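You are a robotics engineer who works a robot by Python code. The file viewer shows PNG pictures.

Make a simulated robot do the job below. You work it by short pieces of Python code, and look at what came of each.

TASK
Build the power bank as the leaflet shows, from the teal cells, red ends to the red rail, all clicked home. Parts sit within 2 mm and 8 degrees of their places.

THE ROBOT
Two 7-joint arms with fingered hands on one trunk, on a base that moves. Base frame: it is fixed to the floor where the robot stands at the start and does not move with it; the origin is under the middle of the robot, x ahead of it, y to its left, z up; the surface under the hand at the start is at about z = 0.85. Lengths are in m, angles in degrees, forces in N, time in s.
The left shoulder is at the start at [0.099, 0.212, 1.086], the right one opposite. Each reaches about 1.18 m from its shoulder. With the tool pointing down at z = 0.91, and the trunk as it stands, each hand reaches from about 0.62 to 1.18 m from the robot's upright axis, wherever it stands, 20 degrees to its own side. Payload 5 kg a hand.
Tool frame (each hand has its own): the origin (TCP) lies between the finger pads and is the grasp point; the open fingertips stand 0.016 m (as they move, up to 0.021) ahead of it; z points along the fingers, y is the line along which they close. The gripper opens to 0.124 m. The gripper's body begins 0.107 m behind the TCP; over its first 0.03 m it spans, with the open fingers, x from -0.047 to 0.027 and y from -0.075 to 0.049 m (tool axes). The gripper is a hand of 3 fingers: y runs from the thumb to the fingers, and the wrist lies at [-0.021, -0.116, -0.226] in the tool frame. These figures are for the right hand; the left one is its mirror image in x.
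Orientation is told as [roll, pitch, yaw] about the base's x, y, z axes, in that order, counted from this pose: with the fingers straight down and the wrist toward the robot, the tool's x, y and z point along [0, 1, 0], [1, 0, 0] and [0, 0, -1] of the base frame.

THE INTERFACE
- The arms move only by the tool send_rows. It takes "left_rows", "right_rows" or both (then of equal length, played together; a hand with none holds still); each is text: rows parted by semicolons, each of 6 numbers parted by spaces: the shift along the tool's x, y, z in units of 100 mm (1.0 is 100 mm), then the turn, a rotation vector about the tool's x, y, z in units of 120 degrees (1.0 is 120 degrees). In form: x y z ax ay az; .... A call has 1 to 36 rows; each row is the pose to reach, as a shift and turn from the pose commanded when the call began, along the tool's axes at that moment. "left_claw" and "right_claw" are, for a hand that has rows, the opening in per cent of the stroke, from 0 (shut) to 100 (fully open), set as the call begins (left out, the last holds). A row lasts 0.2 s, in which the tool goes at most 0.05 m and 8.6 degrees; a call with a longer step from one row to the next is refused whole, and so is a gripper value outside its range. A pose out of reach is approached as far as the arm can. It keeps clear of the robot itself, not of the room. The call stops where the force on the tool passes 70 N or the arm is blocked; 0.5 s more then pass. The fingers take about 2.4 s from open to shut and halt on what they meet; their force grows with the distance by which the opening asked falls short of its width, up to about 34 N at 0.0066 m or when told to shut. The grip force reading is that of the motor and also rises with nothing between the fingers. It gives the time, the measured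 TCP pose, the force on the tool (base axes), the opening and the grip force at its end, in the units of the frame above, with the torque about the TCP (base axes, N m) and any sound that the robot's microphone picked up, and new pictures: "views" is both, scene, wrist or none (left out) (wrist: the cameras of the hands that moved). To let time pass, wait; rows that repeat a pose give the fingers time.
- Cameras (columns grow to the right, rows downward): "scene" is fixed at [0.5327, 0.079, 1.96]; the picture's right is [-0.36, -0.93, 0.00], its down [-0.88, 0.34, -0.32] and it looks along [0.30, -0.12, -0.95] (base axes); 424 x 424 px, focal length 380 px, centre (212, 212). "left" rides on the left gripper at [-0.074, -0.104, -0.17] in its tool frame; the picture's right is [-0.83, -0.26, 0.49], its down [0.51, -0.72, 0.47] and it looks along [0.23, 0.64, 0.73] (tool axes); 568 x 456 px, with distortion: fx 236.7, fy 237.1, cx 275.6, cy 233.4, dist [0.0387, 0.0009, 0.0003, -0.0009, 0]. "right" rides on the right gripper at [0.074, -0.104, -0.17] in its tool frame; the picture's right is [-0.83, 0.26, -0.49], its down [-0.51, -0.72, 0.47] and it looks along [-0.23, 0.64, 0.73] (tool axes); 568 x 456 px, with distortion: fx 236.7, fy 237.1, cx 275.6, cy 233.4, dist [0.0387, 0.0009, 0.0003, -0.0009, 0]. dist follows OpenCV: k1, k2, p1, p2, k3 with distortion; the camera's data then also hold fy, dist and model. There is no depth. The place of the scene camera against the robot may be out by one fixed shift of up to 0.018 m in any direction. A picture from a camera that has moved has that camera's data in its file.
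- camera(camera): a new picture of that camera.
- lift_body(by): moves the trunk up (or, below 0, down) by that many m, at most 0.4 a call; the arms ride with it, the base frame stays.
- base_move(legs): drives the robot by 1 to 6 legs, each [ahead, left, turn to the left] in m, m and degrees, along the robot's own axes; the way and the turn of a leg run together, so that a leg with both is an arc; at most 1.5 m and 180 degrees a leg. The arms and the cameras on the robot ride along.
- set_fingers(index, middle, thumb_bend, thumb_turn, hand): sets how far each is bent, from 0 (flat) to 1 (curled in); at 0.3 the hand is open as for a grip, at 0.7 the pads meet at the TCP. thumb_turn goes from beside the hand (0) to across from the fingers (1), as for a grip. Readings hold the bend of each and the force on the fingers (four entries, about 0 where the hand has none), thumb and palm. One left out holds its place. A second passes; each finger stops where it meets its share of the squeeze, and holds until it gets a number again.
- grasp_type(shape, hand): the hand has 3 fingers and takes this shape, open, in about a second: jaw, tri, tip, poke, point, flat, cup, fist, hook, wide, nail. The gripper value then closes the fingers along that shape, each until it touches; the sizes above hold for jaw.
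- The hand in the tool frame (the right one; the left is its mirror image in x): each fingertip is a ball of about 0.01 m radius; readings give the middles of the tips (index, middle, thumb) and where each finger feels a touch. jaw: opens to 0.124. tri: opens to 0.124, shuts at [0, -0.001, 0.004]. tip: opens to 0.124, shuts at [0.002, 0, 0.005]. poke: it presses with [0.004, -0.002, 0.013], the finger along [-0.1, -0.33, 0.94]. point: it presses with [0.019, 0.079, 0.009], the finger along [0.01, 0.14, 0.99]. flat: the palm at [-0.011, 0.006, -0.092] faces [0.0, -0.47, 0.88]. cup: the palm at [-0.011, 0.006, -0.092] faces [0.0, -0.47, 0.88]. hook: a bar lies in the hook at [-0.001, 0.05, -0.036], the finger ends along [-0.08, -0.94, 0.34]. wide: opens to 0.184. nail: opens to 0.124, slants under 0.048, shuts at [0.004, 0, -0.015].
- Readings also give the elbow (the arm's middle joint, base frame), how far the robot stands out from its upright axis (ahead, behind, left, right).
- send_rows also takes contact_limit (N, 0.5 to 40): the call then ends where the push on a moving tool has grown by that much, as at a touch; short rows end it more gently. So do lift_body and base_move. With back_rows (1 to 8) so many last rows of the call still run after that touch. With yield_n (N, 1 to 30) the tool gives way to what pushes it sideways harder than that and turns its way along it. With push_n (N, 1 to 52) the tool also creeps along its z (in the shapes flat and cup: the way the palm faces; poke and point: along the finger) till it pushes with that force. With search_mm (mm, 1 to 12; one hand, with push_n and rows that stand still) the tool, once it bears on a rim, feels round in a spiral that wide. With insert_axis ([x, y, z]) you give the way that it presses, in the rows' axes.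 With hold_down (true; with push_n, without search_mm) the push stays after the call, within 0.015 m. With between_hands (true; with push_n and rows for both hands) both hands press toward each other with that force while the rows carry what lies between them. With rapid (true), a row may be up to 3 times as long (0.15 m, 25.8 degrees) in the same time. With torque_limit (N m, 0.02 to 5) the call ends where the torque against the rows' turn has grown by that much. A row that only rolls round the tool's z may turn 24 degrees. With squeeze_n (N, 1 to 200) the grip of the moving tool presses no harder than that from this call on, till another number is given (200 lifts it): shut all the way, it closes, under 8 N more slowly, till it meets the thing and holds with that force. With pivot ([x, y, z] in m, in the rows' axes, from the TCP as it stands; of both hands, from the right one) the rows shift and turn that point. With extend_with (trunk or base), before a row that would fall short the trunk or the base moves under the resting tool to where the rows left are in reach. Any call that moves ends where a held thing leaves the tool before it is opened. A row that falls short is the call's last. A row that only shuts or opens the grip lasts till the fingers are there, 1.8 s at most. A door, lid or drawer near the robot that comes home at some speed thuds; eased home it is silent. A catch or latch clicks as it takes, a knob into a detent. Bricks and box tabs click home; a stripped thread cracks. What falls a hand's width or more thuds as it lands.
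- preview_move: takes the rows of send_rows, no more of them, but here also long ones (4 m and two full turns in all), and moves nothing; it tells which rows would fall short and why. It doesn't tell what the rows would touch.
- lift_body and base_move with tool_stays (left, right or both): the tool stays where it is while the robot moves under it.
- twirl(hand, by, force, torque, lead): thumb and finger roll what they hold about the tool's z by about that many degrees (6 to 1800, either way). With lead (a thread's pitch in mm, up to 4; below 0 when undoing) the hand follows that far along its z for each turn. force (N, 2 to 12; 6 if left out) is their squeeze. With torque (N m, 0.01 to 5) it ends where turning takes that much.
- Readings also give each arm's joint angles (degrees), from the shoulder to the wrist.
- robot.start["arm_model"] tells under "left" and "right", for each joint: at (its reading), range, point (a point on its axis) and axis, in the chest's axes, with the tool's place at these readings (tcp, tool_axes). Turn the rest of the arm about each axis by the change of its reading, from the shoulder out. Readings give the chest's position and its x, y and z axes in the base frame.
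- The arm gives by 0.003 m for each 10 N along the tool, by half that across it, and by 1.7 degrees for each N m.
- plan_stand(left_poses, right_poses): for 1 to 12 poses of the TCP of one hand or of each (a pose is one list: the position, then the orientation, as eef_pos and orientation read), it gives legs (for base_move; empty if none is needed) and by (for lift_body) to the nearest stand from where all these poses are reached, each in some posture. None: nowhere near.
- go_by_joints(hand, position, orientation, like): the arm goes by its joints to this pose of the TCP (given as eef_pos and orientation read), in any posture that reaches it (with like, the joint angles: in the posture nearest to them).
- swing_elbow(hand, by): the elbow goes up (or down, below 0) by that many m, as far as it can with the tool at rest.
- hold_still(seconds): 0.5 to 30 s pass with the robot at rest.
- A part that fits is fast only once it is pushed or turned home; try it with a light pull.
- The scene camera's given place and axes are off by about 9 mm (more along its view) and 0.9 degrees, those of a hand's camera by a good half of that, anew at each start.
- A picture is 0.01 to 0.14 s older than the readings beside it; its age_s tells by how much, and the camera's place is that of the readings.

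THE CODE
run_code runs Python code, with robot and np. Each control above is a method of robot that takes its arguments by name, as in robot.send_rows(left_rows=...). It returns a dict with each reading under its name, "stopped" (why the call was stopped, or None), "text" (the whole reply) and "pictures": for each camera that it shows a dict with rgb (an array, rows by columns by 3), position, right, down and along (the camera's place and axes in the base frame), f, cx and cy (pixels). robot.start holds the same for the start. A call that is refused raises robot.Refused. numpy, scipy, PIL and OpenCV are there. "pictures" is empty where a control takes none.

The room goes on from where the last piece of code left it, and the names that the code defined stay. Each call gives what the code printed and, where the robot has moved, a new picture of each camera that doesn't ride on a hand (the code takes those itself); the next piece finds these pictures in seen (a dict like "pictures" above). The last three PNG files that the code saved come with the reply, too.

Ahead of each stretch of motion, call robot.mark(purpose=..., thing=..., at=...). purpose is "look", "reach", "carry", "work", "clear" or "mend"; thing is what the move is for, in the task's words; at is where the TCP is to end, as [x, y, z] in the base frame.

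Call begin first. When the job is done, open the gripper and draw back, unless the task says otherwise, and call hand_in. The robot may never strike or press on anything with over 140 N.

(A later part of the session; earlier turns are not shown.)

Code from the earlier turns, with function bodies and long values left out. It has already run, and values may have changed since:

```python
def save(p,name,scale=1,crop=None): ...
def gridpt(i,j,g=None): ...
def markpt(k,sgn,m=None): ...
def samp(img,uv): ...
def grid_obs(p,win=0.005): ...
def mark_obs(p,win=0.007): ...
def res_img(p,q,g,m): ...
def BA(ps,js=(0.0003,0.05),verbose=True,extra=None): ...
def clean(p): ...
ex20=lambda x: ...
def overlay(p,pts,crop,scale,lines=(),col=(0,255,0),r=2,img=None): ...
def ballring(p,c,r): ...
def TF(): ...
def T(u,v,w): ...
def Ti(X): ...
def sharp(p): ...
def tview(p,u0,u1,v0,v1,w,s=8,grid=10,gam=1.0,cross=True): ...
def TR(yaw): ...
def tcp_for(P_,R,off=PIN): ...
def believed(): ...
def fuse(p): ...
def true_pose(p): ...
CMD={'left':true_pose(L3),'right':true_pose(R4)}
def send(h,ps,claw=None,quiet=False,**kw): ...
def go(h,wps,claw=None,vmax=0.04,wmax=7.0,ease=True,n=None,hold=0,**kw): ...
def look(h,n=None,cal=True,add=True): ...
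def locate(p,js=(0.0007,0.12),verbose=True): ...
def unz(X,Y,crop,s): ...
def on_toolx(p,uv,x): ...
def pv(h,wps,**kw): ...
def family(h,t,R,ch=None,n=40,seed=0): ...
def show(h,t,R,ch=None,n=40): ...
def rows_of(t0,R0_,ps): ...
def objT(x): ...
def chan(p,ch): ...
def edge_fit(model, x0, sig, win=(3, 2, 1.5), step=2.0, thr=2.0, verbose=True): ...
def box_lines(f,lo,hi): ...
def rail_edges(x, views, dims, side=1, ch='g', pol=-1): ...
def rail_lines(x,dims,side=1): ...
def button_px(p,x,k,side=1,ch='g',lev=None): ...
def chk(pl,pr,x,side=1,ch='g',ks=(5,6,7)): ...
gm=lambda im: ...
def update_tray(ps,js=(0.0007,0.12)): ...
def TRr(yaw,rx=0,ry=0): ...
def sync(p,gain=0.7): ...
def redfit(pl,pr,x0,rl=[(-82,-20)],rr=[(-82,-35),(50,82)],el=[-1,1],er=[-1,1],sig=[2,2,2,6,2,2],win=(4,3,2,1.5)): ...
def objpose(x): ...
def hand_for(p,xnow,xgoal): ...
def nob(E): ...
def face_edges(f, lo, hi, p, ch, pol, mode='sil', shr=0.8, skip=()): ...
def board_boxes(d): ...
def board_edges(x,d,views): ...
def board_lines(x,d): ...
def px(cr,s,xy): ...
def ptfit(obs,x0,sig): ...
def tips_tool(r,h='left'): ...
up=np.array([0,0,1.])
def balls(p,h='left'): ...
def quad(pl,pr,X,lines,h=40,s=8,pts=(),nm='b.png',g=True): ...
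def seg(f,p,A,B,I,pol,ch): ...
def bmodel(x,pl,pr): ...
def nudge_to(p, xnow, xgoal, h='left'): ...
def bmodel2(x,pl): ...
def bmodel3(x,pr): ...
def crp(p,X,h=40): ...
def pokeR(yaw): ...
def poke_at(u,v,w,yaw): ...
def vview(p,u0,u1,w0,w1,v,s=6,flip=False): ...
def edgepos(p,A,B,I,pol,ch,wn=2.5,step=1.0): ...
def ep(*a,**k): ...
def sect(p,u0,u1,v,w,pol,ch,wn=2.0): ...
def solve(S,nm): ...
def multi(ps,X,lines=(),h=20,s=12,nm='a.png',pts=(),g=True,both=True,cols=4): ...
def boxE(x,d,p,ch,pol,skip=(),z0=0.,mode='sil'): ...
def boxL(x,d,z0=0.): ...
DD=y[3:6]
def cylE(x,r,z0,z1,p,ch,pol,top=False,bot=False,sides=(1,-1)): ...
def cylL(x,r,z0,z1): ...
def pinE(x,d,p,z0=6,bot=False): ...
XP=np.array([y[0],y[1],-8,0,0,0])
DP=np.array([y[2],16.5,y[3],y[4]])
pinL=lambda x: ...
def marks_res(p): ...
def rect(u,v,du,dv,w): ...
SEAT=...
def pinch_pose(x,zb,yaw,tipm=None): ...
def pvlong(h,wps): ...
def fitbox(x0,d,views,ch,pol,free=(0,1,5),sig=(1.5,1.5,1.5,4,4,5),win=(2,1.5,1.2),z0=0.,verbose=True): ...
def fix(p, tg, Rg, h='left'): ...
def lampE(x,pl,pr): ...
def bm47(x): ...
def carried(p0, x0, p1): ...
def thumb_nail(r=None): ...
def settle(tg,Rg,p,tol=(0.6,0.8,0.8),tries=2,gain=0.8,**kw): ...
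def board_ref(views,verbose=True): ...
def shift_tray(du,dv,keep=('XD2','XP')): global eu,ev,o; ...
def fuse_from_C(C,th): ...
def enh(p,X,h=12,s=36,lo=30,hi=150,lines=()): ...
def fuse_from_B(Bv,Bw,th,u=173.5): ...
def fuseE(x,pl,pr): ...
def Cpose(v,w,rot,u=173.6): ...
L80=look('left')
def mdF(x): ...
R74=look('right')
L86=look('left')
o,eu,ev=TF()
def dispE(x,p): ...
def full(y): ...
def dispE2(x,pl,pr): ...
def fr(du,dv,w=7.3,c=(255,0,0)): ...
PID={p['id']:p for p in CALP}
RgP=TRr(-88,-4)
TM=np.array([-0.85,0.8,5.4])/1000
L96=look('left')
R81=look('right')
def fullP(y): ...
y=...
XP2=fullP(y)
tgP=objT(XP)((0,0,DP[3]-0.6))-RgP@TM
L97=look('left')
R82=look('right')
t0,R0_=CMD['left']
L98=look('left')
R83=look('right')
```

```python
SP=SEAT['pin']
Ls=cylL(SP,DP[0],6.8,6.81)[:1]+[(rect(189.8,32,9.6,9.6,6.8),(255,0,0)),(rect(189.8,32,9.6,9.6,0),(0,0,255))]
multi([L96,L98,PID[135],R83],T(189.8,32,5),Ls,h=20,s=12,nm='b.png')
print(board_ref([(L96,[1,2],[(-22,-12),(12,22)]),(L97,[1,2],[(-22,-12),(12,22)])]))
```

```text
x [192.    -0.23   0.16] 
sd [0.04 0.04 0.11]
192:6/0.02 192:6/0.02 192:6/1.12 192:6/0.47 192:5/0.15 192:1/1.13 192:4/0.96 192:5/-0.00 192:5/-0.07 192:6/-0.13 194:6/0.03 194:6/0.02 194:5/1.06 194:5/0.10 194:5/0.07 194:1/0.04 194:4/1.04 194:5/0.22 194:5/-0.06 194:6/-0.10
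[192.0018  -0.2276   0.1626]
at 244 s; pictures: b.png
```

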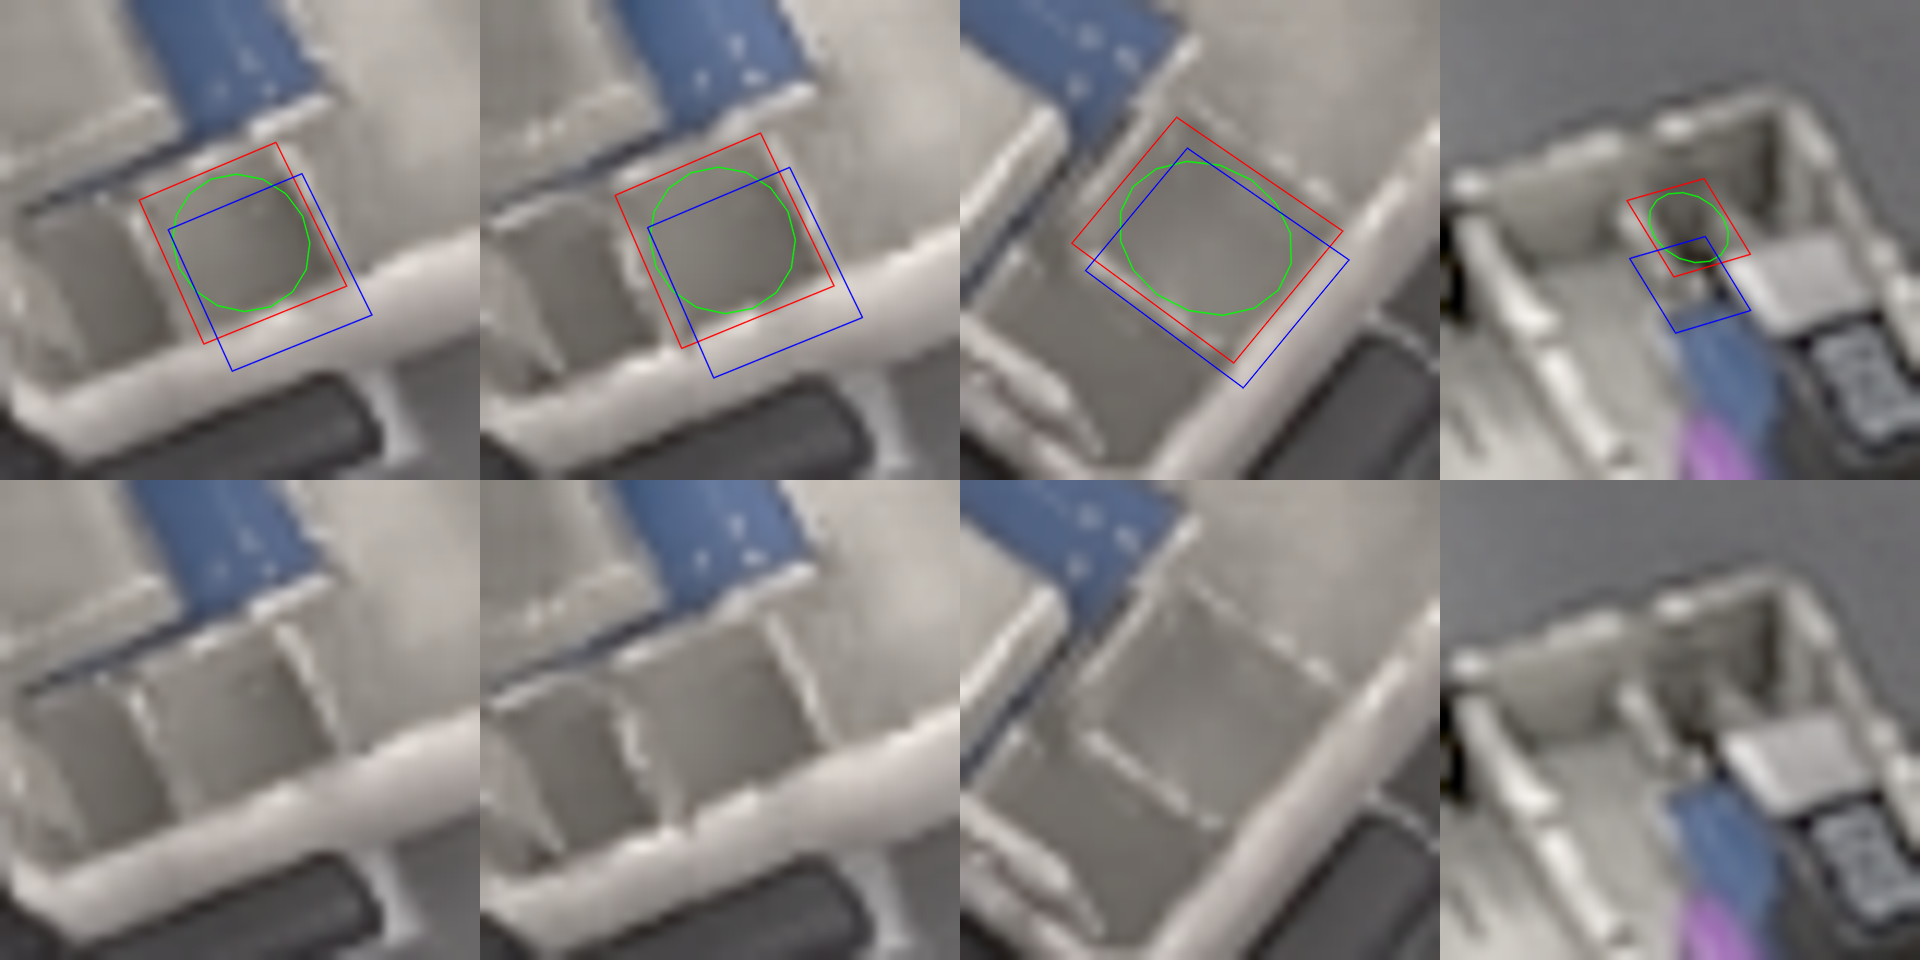

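```python
xP98=np.r_[XP[0],XP[1]-0.1,-8,0.6,0,0]
tg,Rg=hand_for(L98,xP98,np.r_[189.85,32.2,13.5,0.6,0,0]); print(Ti(tg))
sync(L98,0.7); t0,R0_=CMD['left']
robot.mark(purpose='carry',thing='orange pin',at=list(np.round(tg-up*0.012,4)))
go('left',[(t0+up*0.008,R0_,0.005),(t0+up*0.031-eu*0.004,R0_,0.015),(tg+up*0.008,Rg,0.02),(tg,Rg,0.006)])
L99=look('left'); R84=look('right'); xP99=carried(L98,xP98,L99); print(xP99)
multi([L99,R84],T(189.8,32,16),pinL(xP99)+[(rect(189.8,32,9.6,9.6,6.8),(255,0,0))],h=20,s=14,nm='b.png')
```

```text
[190.8691  32.7349  39.6256]
t 246.0 stop: None | left T [191.3  32.7  39.3] z 0.9069 [-0.4, -4.1, -98.5] F [0.6, -1.0, 0.1] open 0.0044 g 5.3 [3.9, 0.0, 0.0, 0.1, 3.3, 0.0]
   > left_touch: [[-0.0012, 0.0042, 0.0058], -, [0.0002, -0.0025, 0.0058]]
pic 198 left 61 8 med 0.10 jit [-0.09  0.87  0.66] [0.01 0.01 0.05] sd [0.06 0.06 0.11] | T [190.95  33.29  39.17] [ -0.44  -4.11 -98.39] | true-cmd [ 0.08  0.56 -0.45] [-0.03  0.02  0.01]
pic 199 right 101 0 med 0.11 jit [-0.97 -0.38  0.47] [ 0.06 -0.05  0.03] sd [0.14 0.09 0.24] | T [  80.99 -277.24   89.14] [ 6.68 24.76 22.31] | true-cmd [ 0.27 -0.57 -0.23] [0.06 0.04 0.04]
[189.9269  32.7442  13.0494   0.5704   0.0134   0.0123]
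at 246 s; pictures: scene, b.png
```

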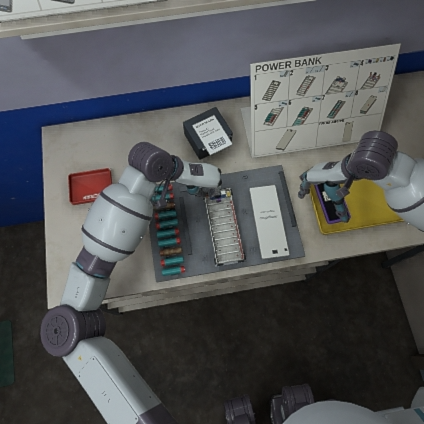

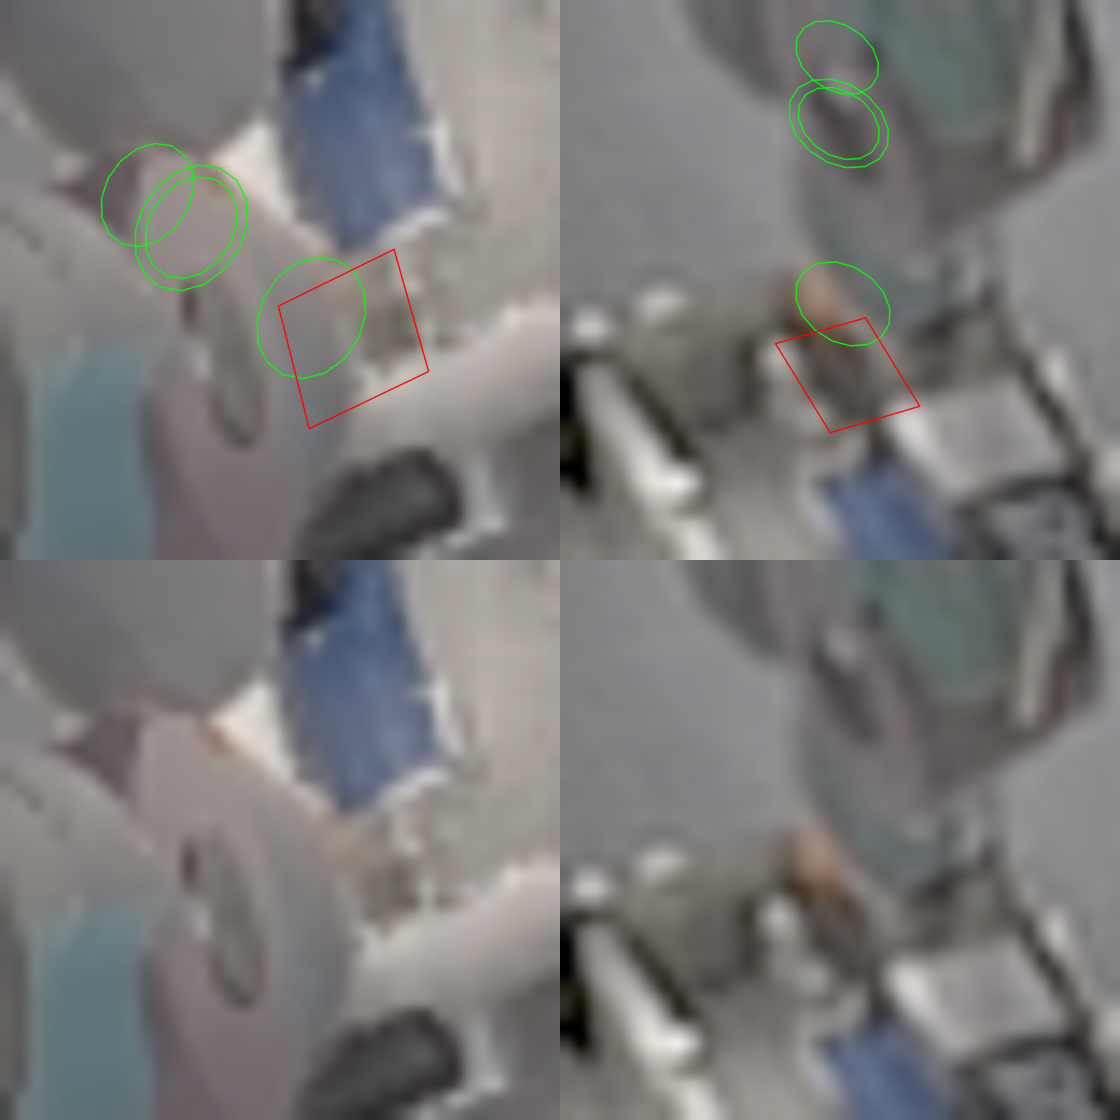

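```python
t1,R1=nudge_to(L99,xP99,np.r_[189.85,32.3,7.9,xP99[3:]])
go('left',[(t1,R1,0.003)],contact_limit=3)
L100=look('left'); R85=look('right'); xP100=carried(L98,xP98,L100); print(xP100)
multi([L100,R85],T(189.8,32,10),pinL(xP100)[:1]+[(rect(189.8,32,9.6,9.6,6.8),(255,0,0))],h=14,s=20,nm='b.png')
```

```text
t 246.9 stop: None | left T [189.7  32.1  35. ] z 0.9026 [-0.5, -4.1, -98.5] F [0.0, 0.2, 0.1] open 0.0037 g 4.6 [3.9, 0.0, 0.0, 0.1, 3.5, 0.0]
   > left_touch: [[-0.0014, 0.0045, 0.006], -, [-0.0007, -0.0027, 0.0063]]
pic 200 left 59 8 med 0.09 jit [0.52 0.76 1.09] [-0.03 -0.06  0.03] sd [0.06 0.06 0.11] | T [190.53  32.74  34.72] [ -0.39  -4.11 -98.39] | true-cmd [-0.26  0.45  0.25] [-0.03 -0.03  0.01]
pic 201 right 95 0 med 0.11 jit [-0.83 -0.37  0.44] [ 0.05 -0.02  0.04] sd [0.15 0.09 0.24] | T [  80.99 -276.94   89.32] [ 6.68 24.8  22.33] | true-cmd [ 0.28 -0.27 -0.05] [0.04 0.07 0.06]
[189.5232  32.1939   8.5962   0.5771  -0.0329   0.0133]
at 247 s; pictures: scene, b.png
```

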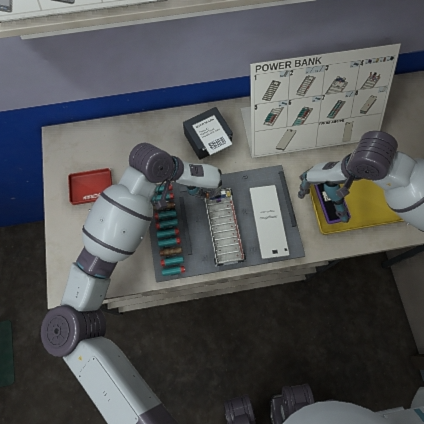

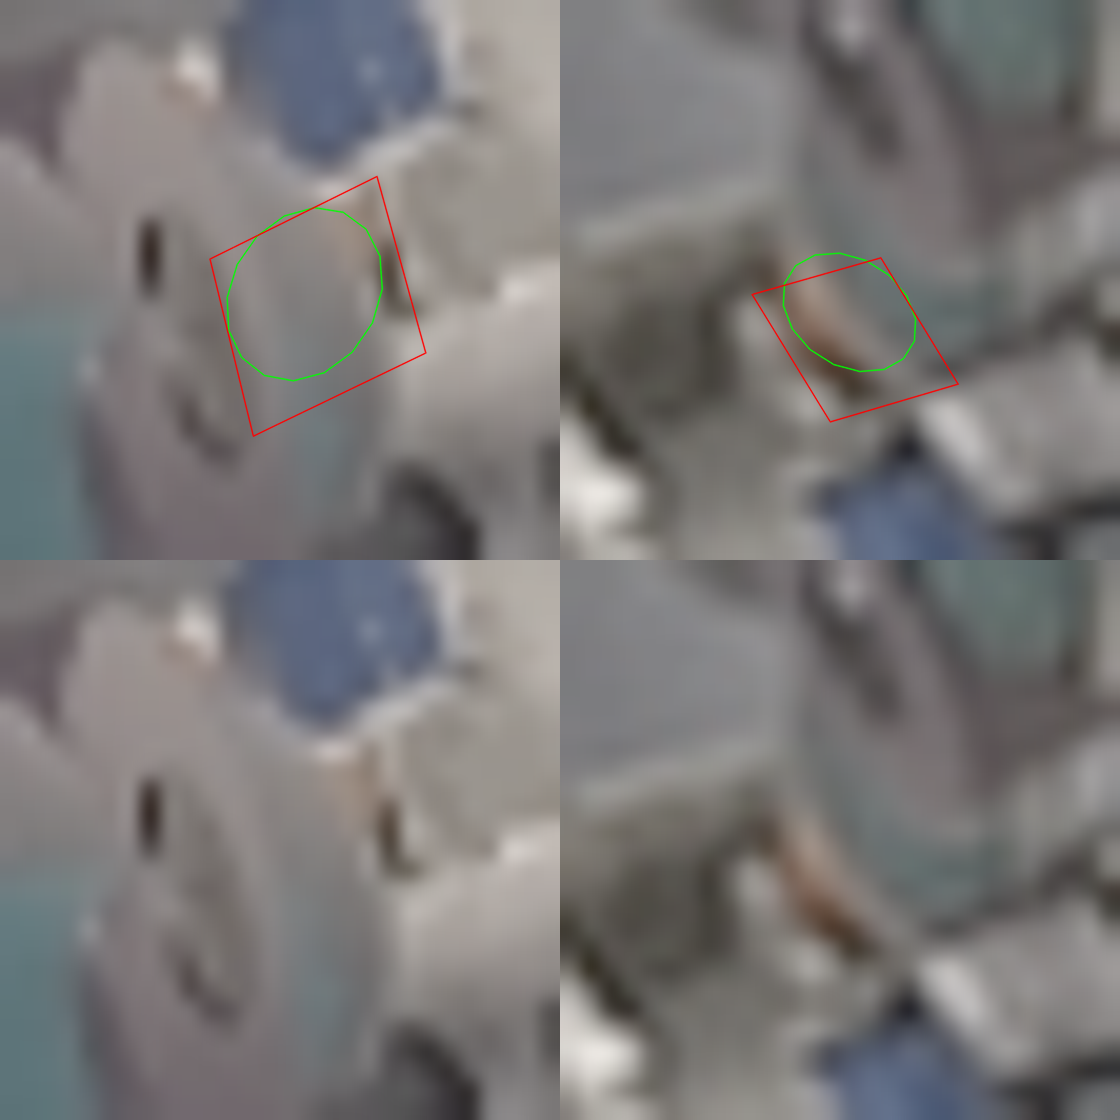

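```python
t0,R0_=CMD['left']
go('left',[(t0+eu*0.0002-up*0.0037,R0_,0.002)],contact_limit=3)
L101=look('left'); R86=look('right'); xP101=carried(L98,xP98,L101); print(xP101, Ti(balls(L101)))
multi([L101,R86],T(189.8,32,10),pinL(xP101)[:1]+[(rect(189.8,32,9.6,9.6,6.8),(255,0,0))],h=14,s=20,nm='b.png')
```

```text
t 247.9 stop: None | left T [190.3  31.   31.6] z 0.8992 [-0.4, -4.1, -98.5] F [0.3, 0.3, 0.0] open 0.0037 g 5.3 [3.7, 0.1, 0.0, 0.0, 3.6, 0.0]
   > left_touch: [[-0.0008, 0.0049, 0.0069], -, [-0.0005, -0.0027, 0.0058]]
pic 202 left 61 8 med 0.11 jit [ 0.65  1.32 -0.09] [-0.    0.02  0.02] sd [0.06 0.05 0.11] | T [190.55  32.53  30.79] [ -0.42  -4.11 -98.42] | true-cmd [-0.44  0.24  0.01] [-0.03 -0.   -0.02]
pic 203 right 94 0 med 0.11 jit [-0.84 -0.35  0.47] [ 0.05 -0.02  0.04] sd [0.14 0.09 0.24] | T [  80.99 -277.03   89.3 ] [ 6.68 24.79 22.33] | true-cmd [ 0.27 -0.36 -0.07] [0.05 0.07 0.05]
[189.5348  31.9809   4.6648   0.5725  -0.0064  -0.0189] [[188.3839  18.8418  25.6713]
 [203.3265  39.1937  99.1276]
 [190.3798  42.3151  26.0751]]
at 248 s; pictures: scene, b.png
```

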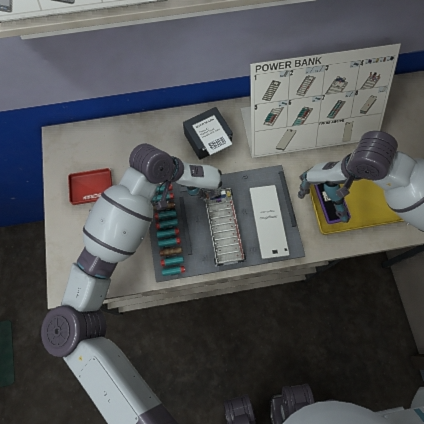

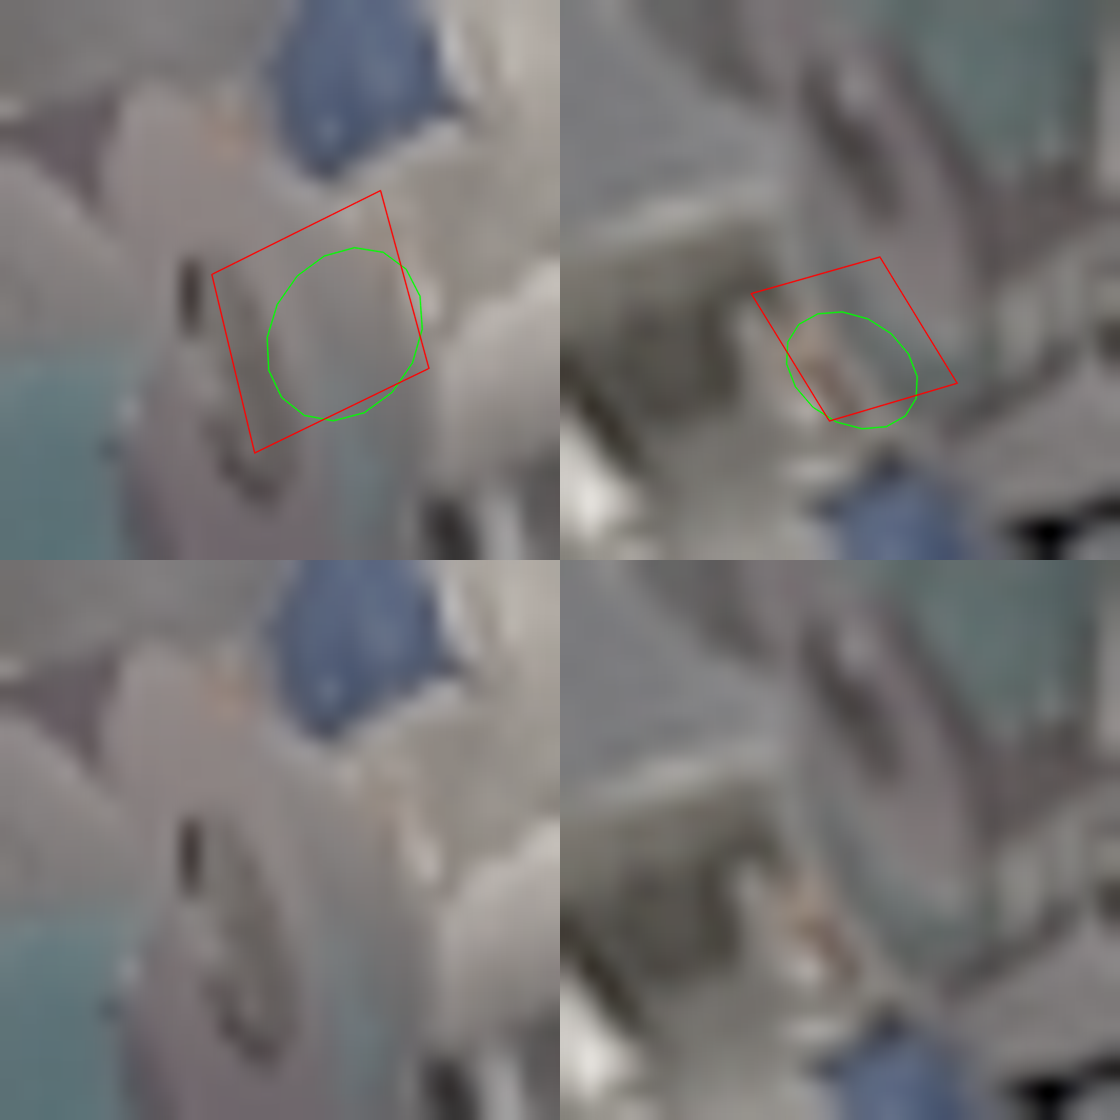

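```python
t0,R0_=CMD['left']
r=go('left',[(t0+eu*0.0002-up*0.0036,R0_,0.002)],contact_limit=3)
L102=look('left'); xP102=carried(L98,xP98,L102); print(xP102, Ti(balls(L102)))
if not r['stopped'] and abs(r['left_ft_force'][2])<2:
    t0,R0_=CMD['left']
    go('left',[(t0,R0_)],claw=11,n=1,hold=1)
    L103=look('left'); R87=look('right')
    multi([L103,R87],T(189.8,32,14),pinL(SEAT['pin']),h=18,s=15,nm='b.png')
```

```text
t 248.8 stop: None | left T [190.5  32.5  26.3] z 0.8939 [-0.4, -4.1, -98.5] F [-0.6, 0.1, 0.3] open 0.0037 g 5.2 [3.9, 0.0, 0.1, 0.0, 3.5, 0.1]
   > left_touch: [[-0.0006, 0.0054, 0.006], -, [-0.0008, -0.0028, 0.0059]]
pic 204 left 56 8 med 0.10 jit [0.73 0.65 0.68] [0.05 0.01 0.04] sd [0.06 0.06 0.11] | T [191.22  32.67  27.21] [ -0.43  -4.12 -98.43] | true-cmd [0.03 0.37 0.03] [-0.03  0.01 -0.03]
[190.1987  32.1161   1.0805   0.5681   0.0029  -0.0252] [[189.0497  18.9788  22.0882]
 [204.0066  39.3346  95.5405]
 [191.0483  42.4518  22.4899]]
t 250.5 stop: None | left T [190.6  32.6  26.2] z 0.8938 [-0.4, -4.1, -98.5] F [0.9, 1.4, 1.0] open 0.0132 g 0.1 [1.5, 0.1, 0.0, 0.0, 0.1, 0.0]
   > left_mean force: [0.16, 0.42, 0.31]
   > left_touch: [[-0.007, 0.0246, 0.0089], -, -]
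   > right_mean force: [0.08, 0.06, 0.09]
pic 205 left 54 8 med 0.11 jit [0.84 0.59 0.56] [0.04 0.   0.06] sd [0.06 0.06 0.11] | T [191.36  32.7   26.99] [ -0.42  -4.13 -98.4 ] | true-cmd [ 0.17  0.41 -0.19] [-0.05  0.01 -0.  ]
pic 206 right 95 0 med 0.11 jit [-0.84 -0.32  0.54] [ 0.03 -0.04  0.05] sd [0.14 0.09 0.24] | T [  80.93 -276.92   89.43] [ 6.65 24.78 22.32] | true-cmd [ 0.21 -0.25  0.05] [0.02 0.05 0.06]
at 251 s; pictures: scene, b.png
```

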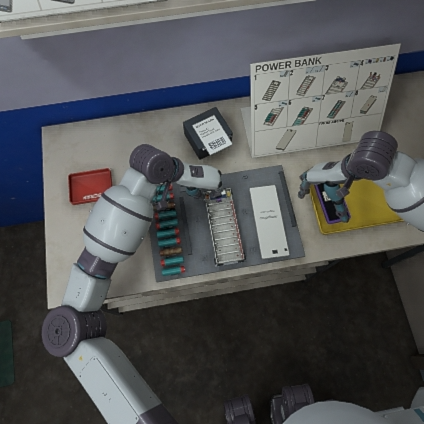

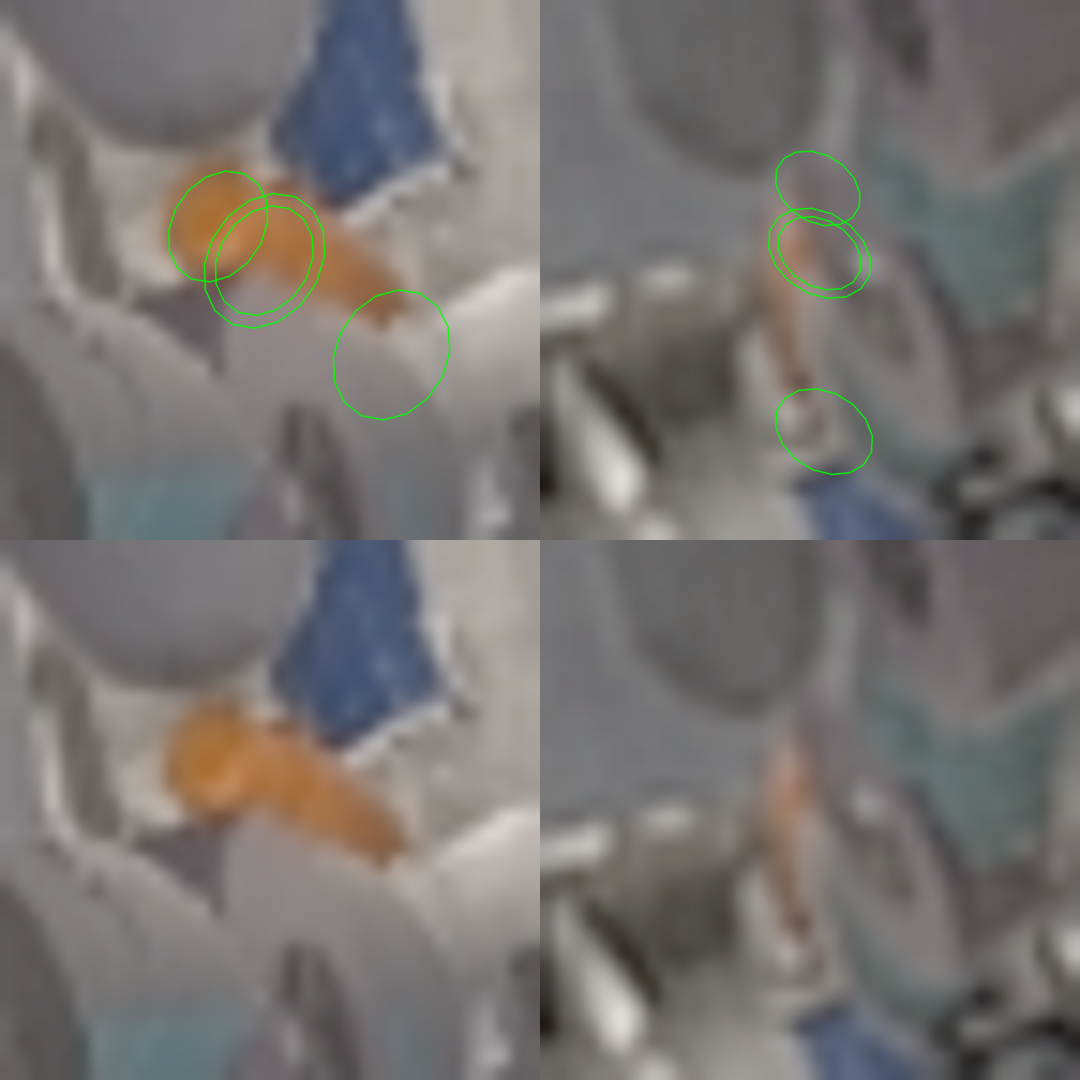

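```python
t0,R0_=CMD['left']
robot.mark(purpose='clear',thing='orange pin',at=list(np.round(t0+up*0.02,4)))
go('left',[(t0+up*0.006+ev*0.0005,R0_,0.004),(t0+up*0.022+ev*0.001,R0_,0.01)])
L104=look('left'); R88=look('right')
multi([L104,R88],T(189.8,20,14),pinL(SEAT['pin'])+boxL(SEAT['disp'],DD),h=28,s=10,nm='b.png')
```

```text
t 251.8 stop: None | left T [191.7  34.6  49.5] z 0.9171 [-0.4, -4.1, -98.5] F [-0.3, -0.5, 0.5] open 0.0133 g 0.0 [0.1, 0.0, 0.1, 0.1, 0.0, 0.0]
pic 207 left 67 8 med 0.11 jit [-0.37  0.15  0.54] [0.01 0.02 0.02] sd [0.07 0.06 0.12] | T [191.35  34.02  49.64] [ -0.36  -4.1  -98.4 ] | true-cmd [0.15 0.73 0.46] [-0.03 -0.06  0.01]
pic 208 right 99 0 med 0.12 jit [-0.98 -0.37  0.29] [ 0.08 -0.07  0.03] sd [0.14 0.09 0.23] | T [  80.84 -277.18   89.18] [ 6.68 24.73 22.32] | true-cmd [ 0.12 -0.51 -0.2 ] [0.07 0.01 0.05]
at 252 s; pictures: scene, b.png
```

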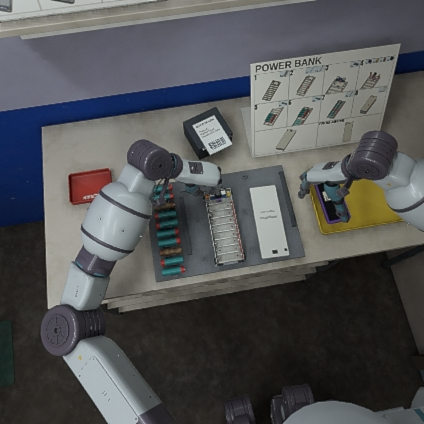

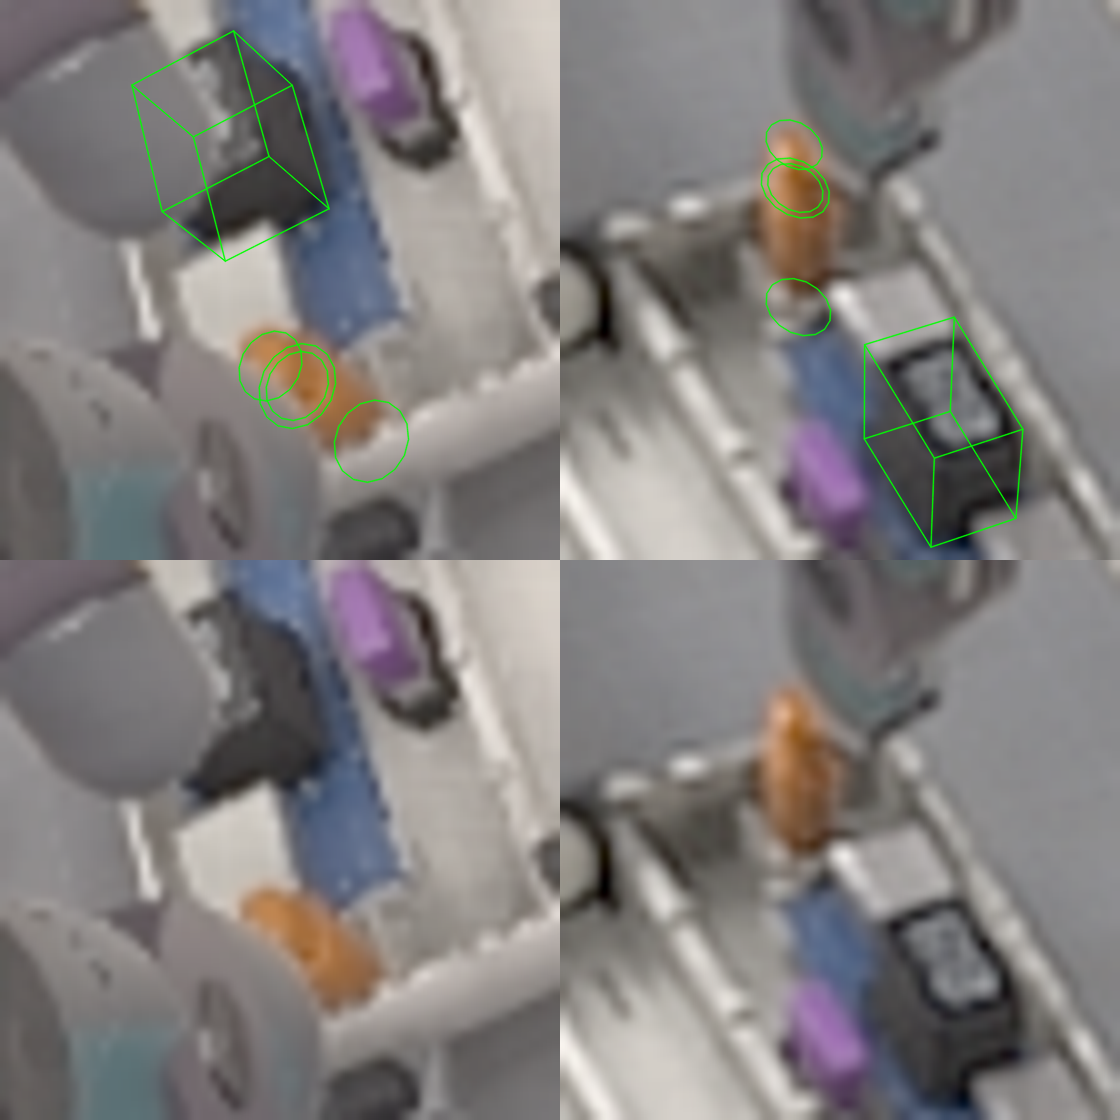

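```python
def disc(k,v,w,r=5):
    t=np.linspace(0,2*np.pi,17); return T(-0.7+22.2*k+r*np.cos(t),t*0+v,w+r*np.sin(t))
Ls=[disc(k,-34.6,9.2) for k in range(8)]+[(T(np.array([-12,166.]),np.full(2,-35.3),np.full(2,w)),(0,0,255)) for w in (0,16)]
multi([L104,L96],T(110,-35,9),Ls,h=45,s=9,nm='a.png')
Ls=[disc(k,34.0,9.2) for k in range(8)]+[(T(np.array([-12,166.]),np.full(2,34.7),np.full(2,w)),(0,0,255)) for w in (0,16)]
multi([R88,L80],T(100,35,9),Ls,h=45,s=9,nm='b.png')
save(L104,'c.png',2)
```

```text
at 252 s; pictures: a.png, b.png, c.png
```

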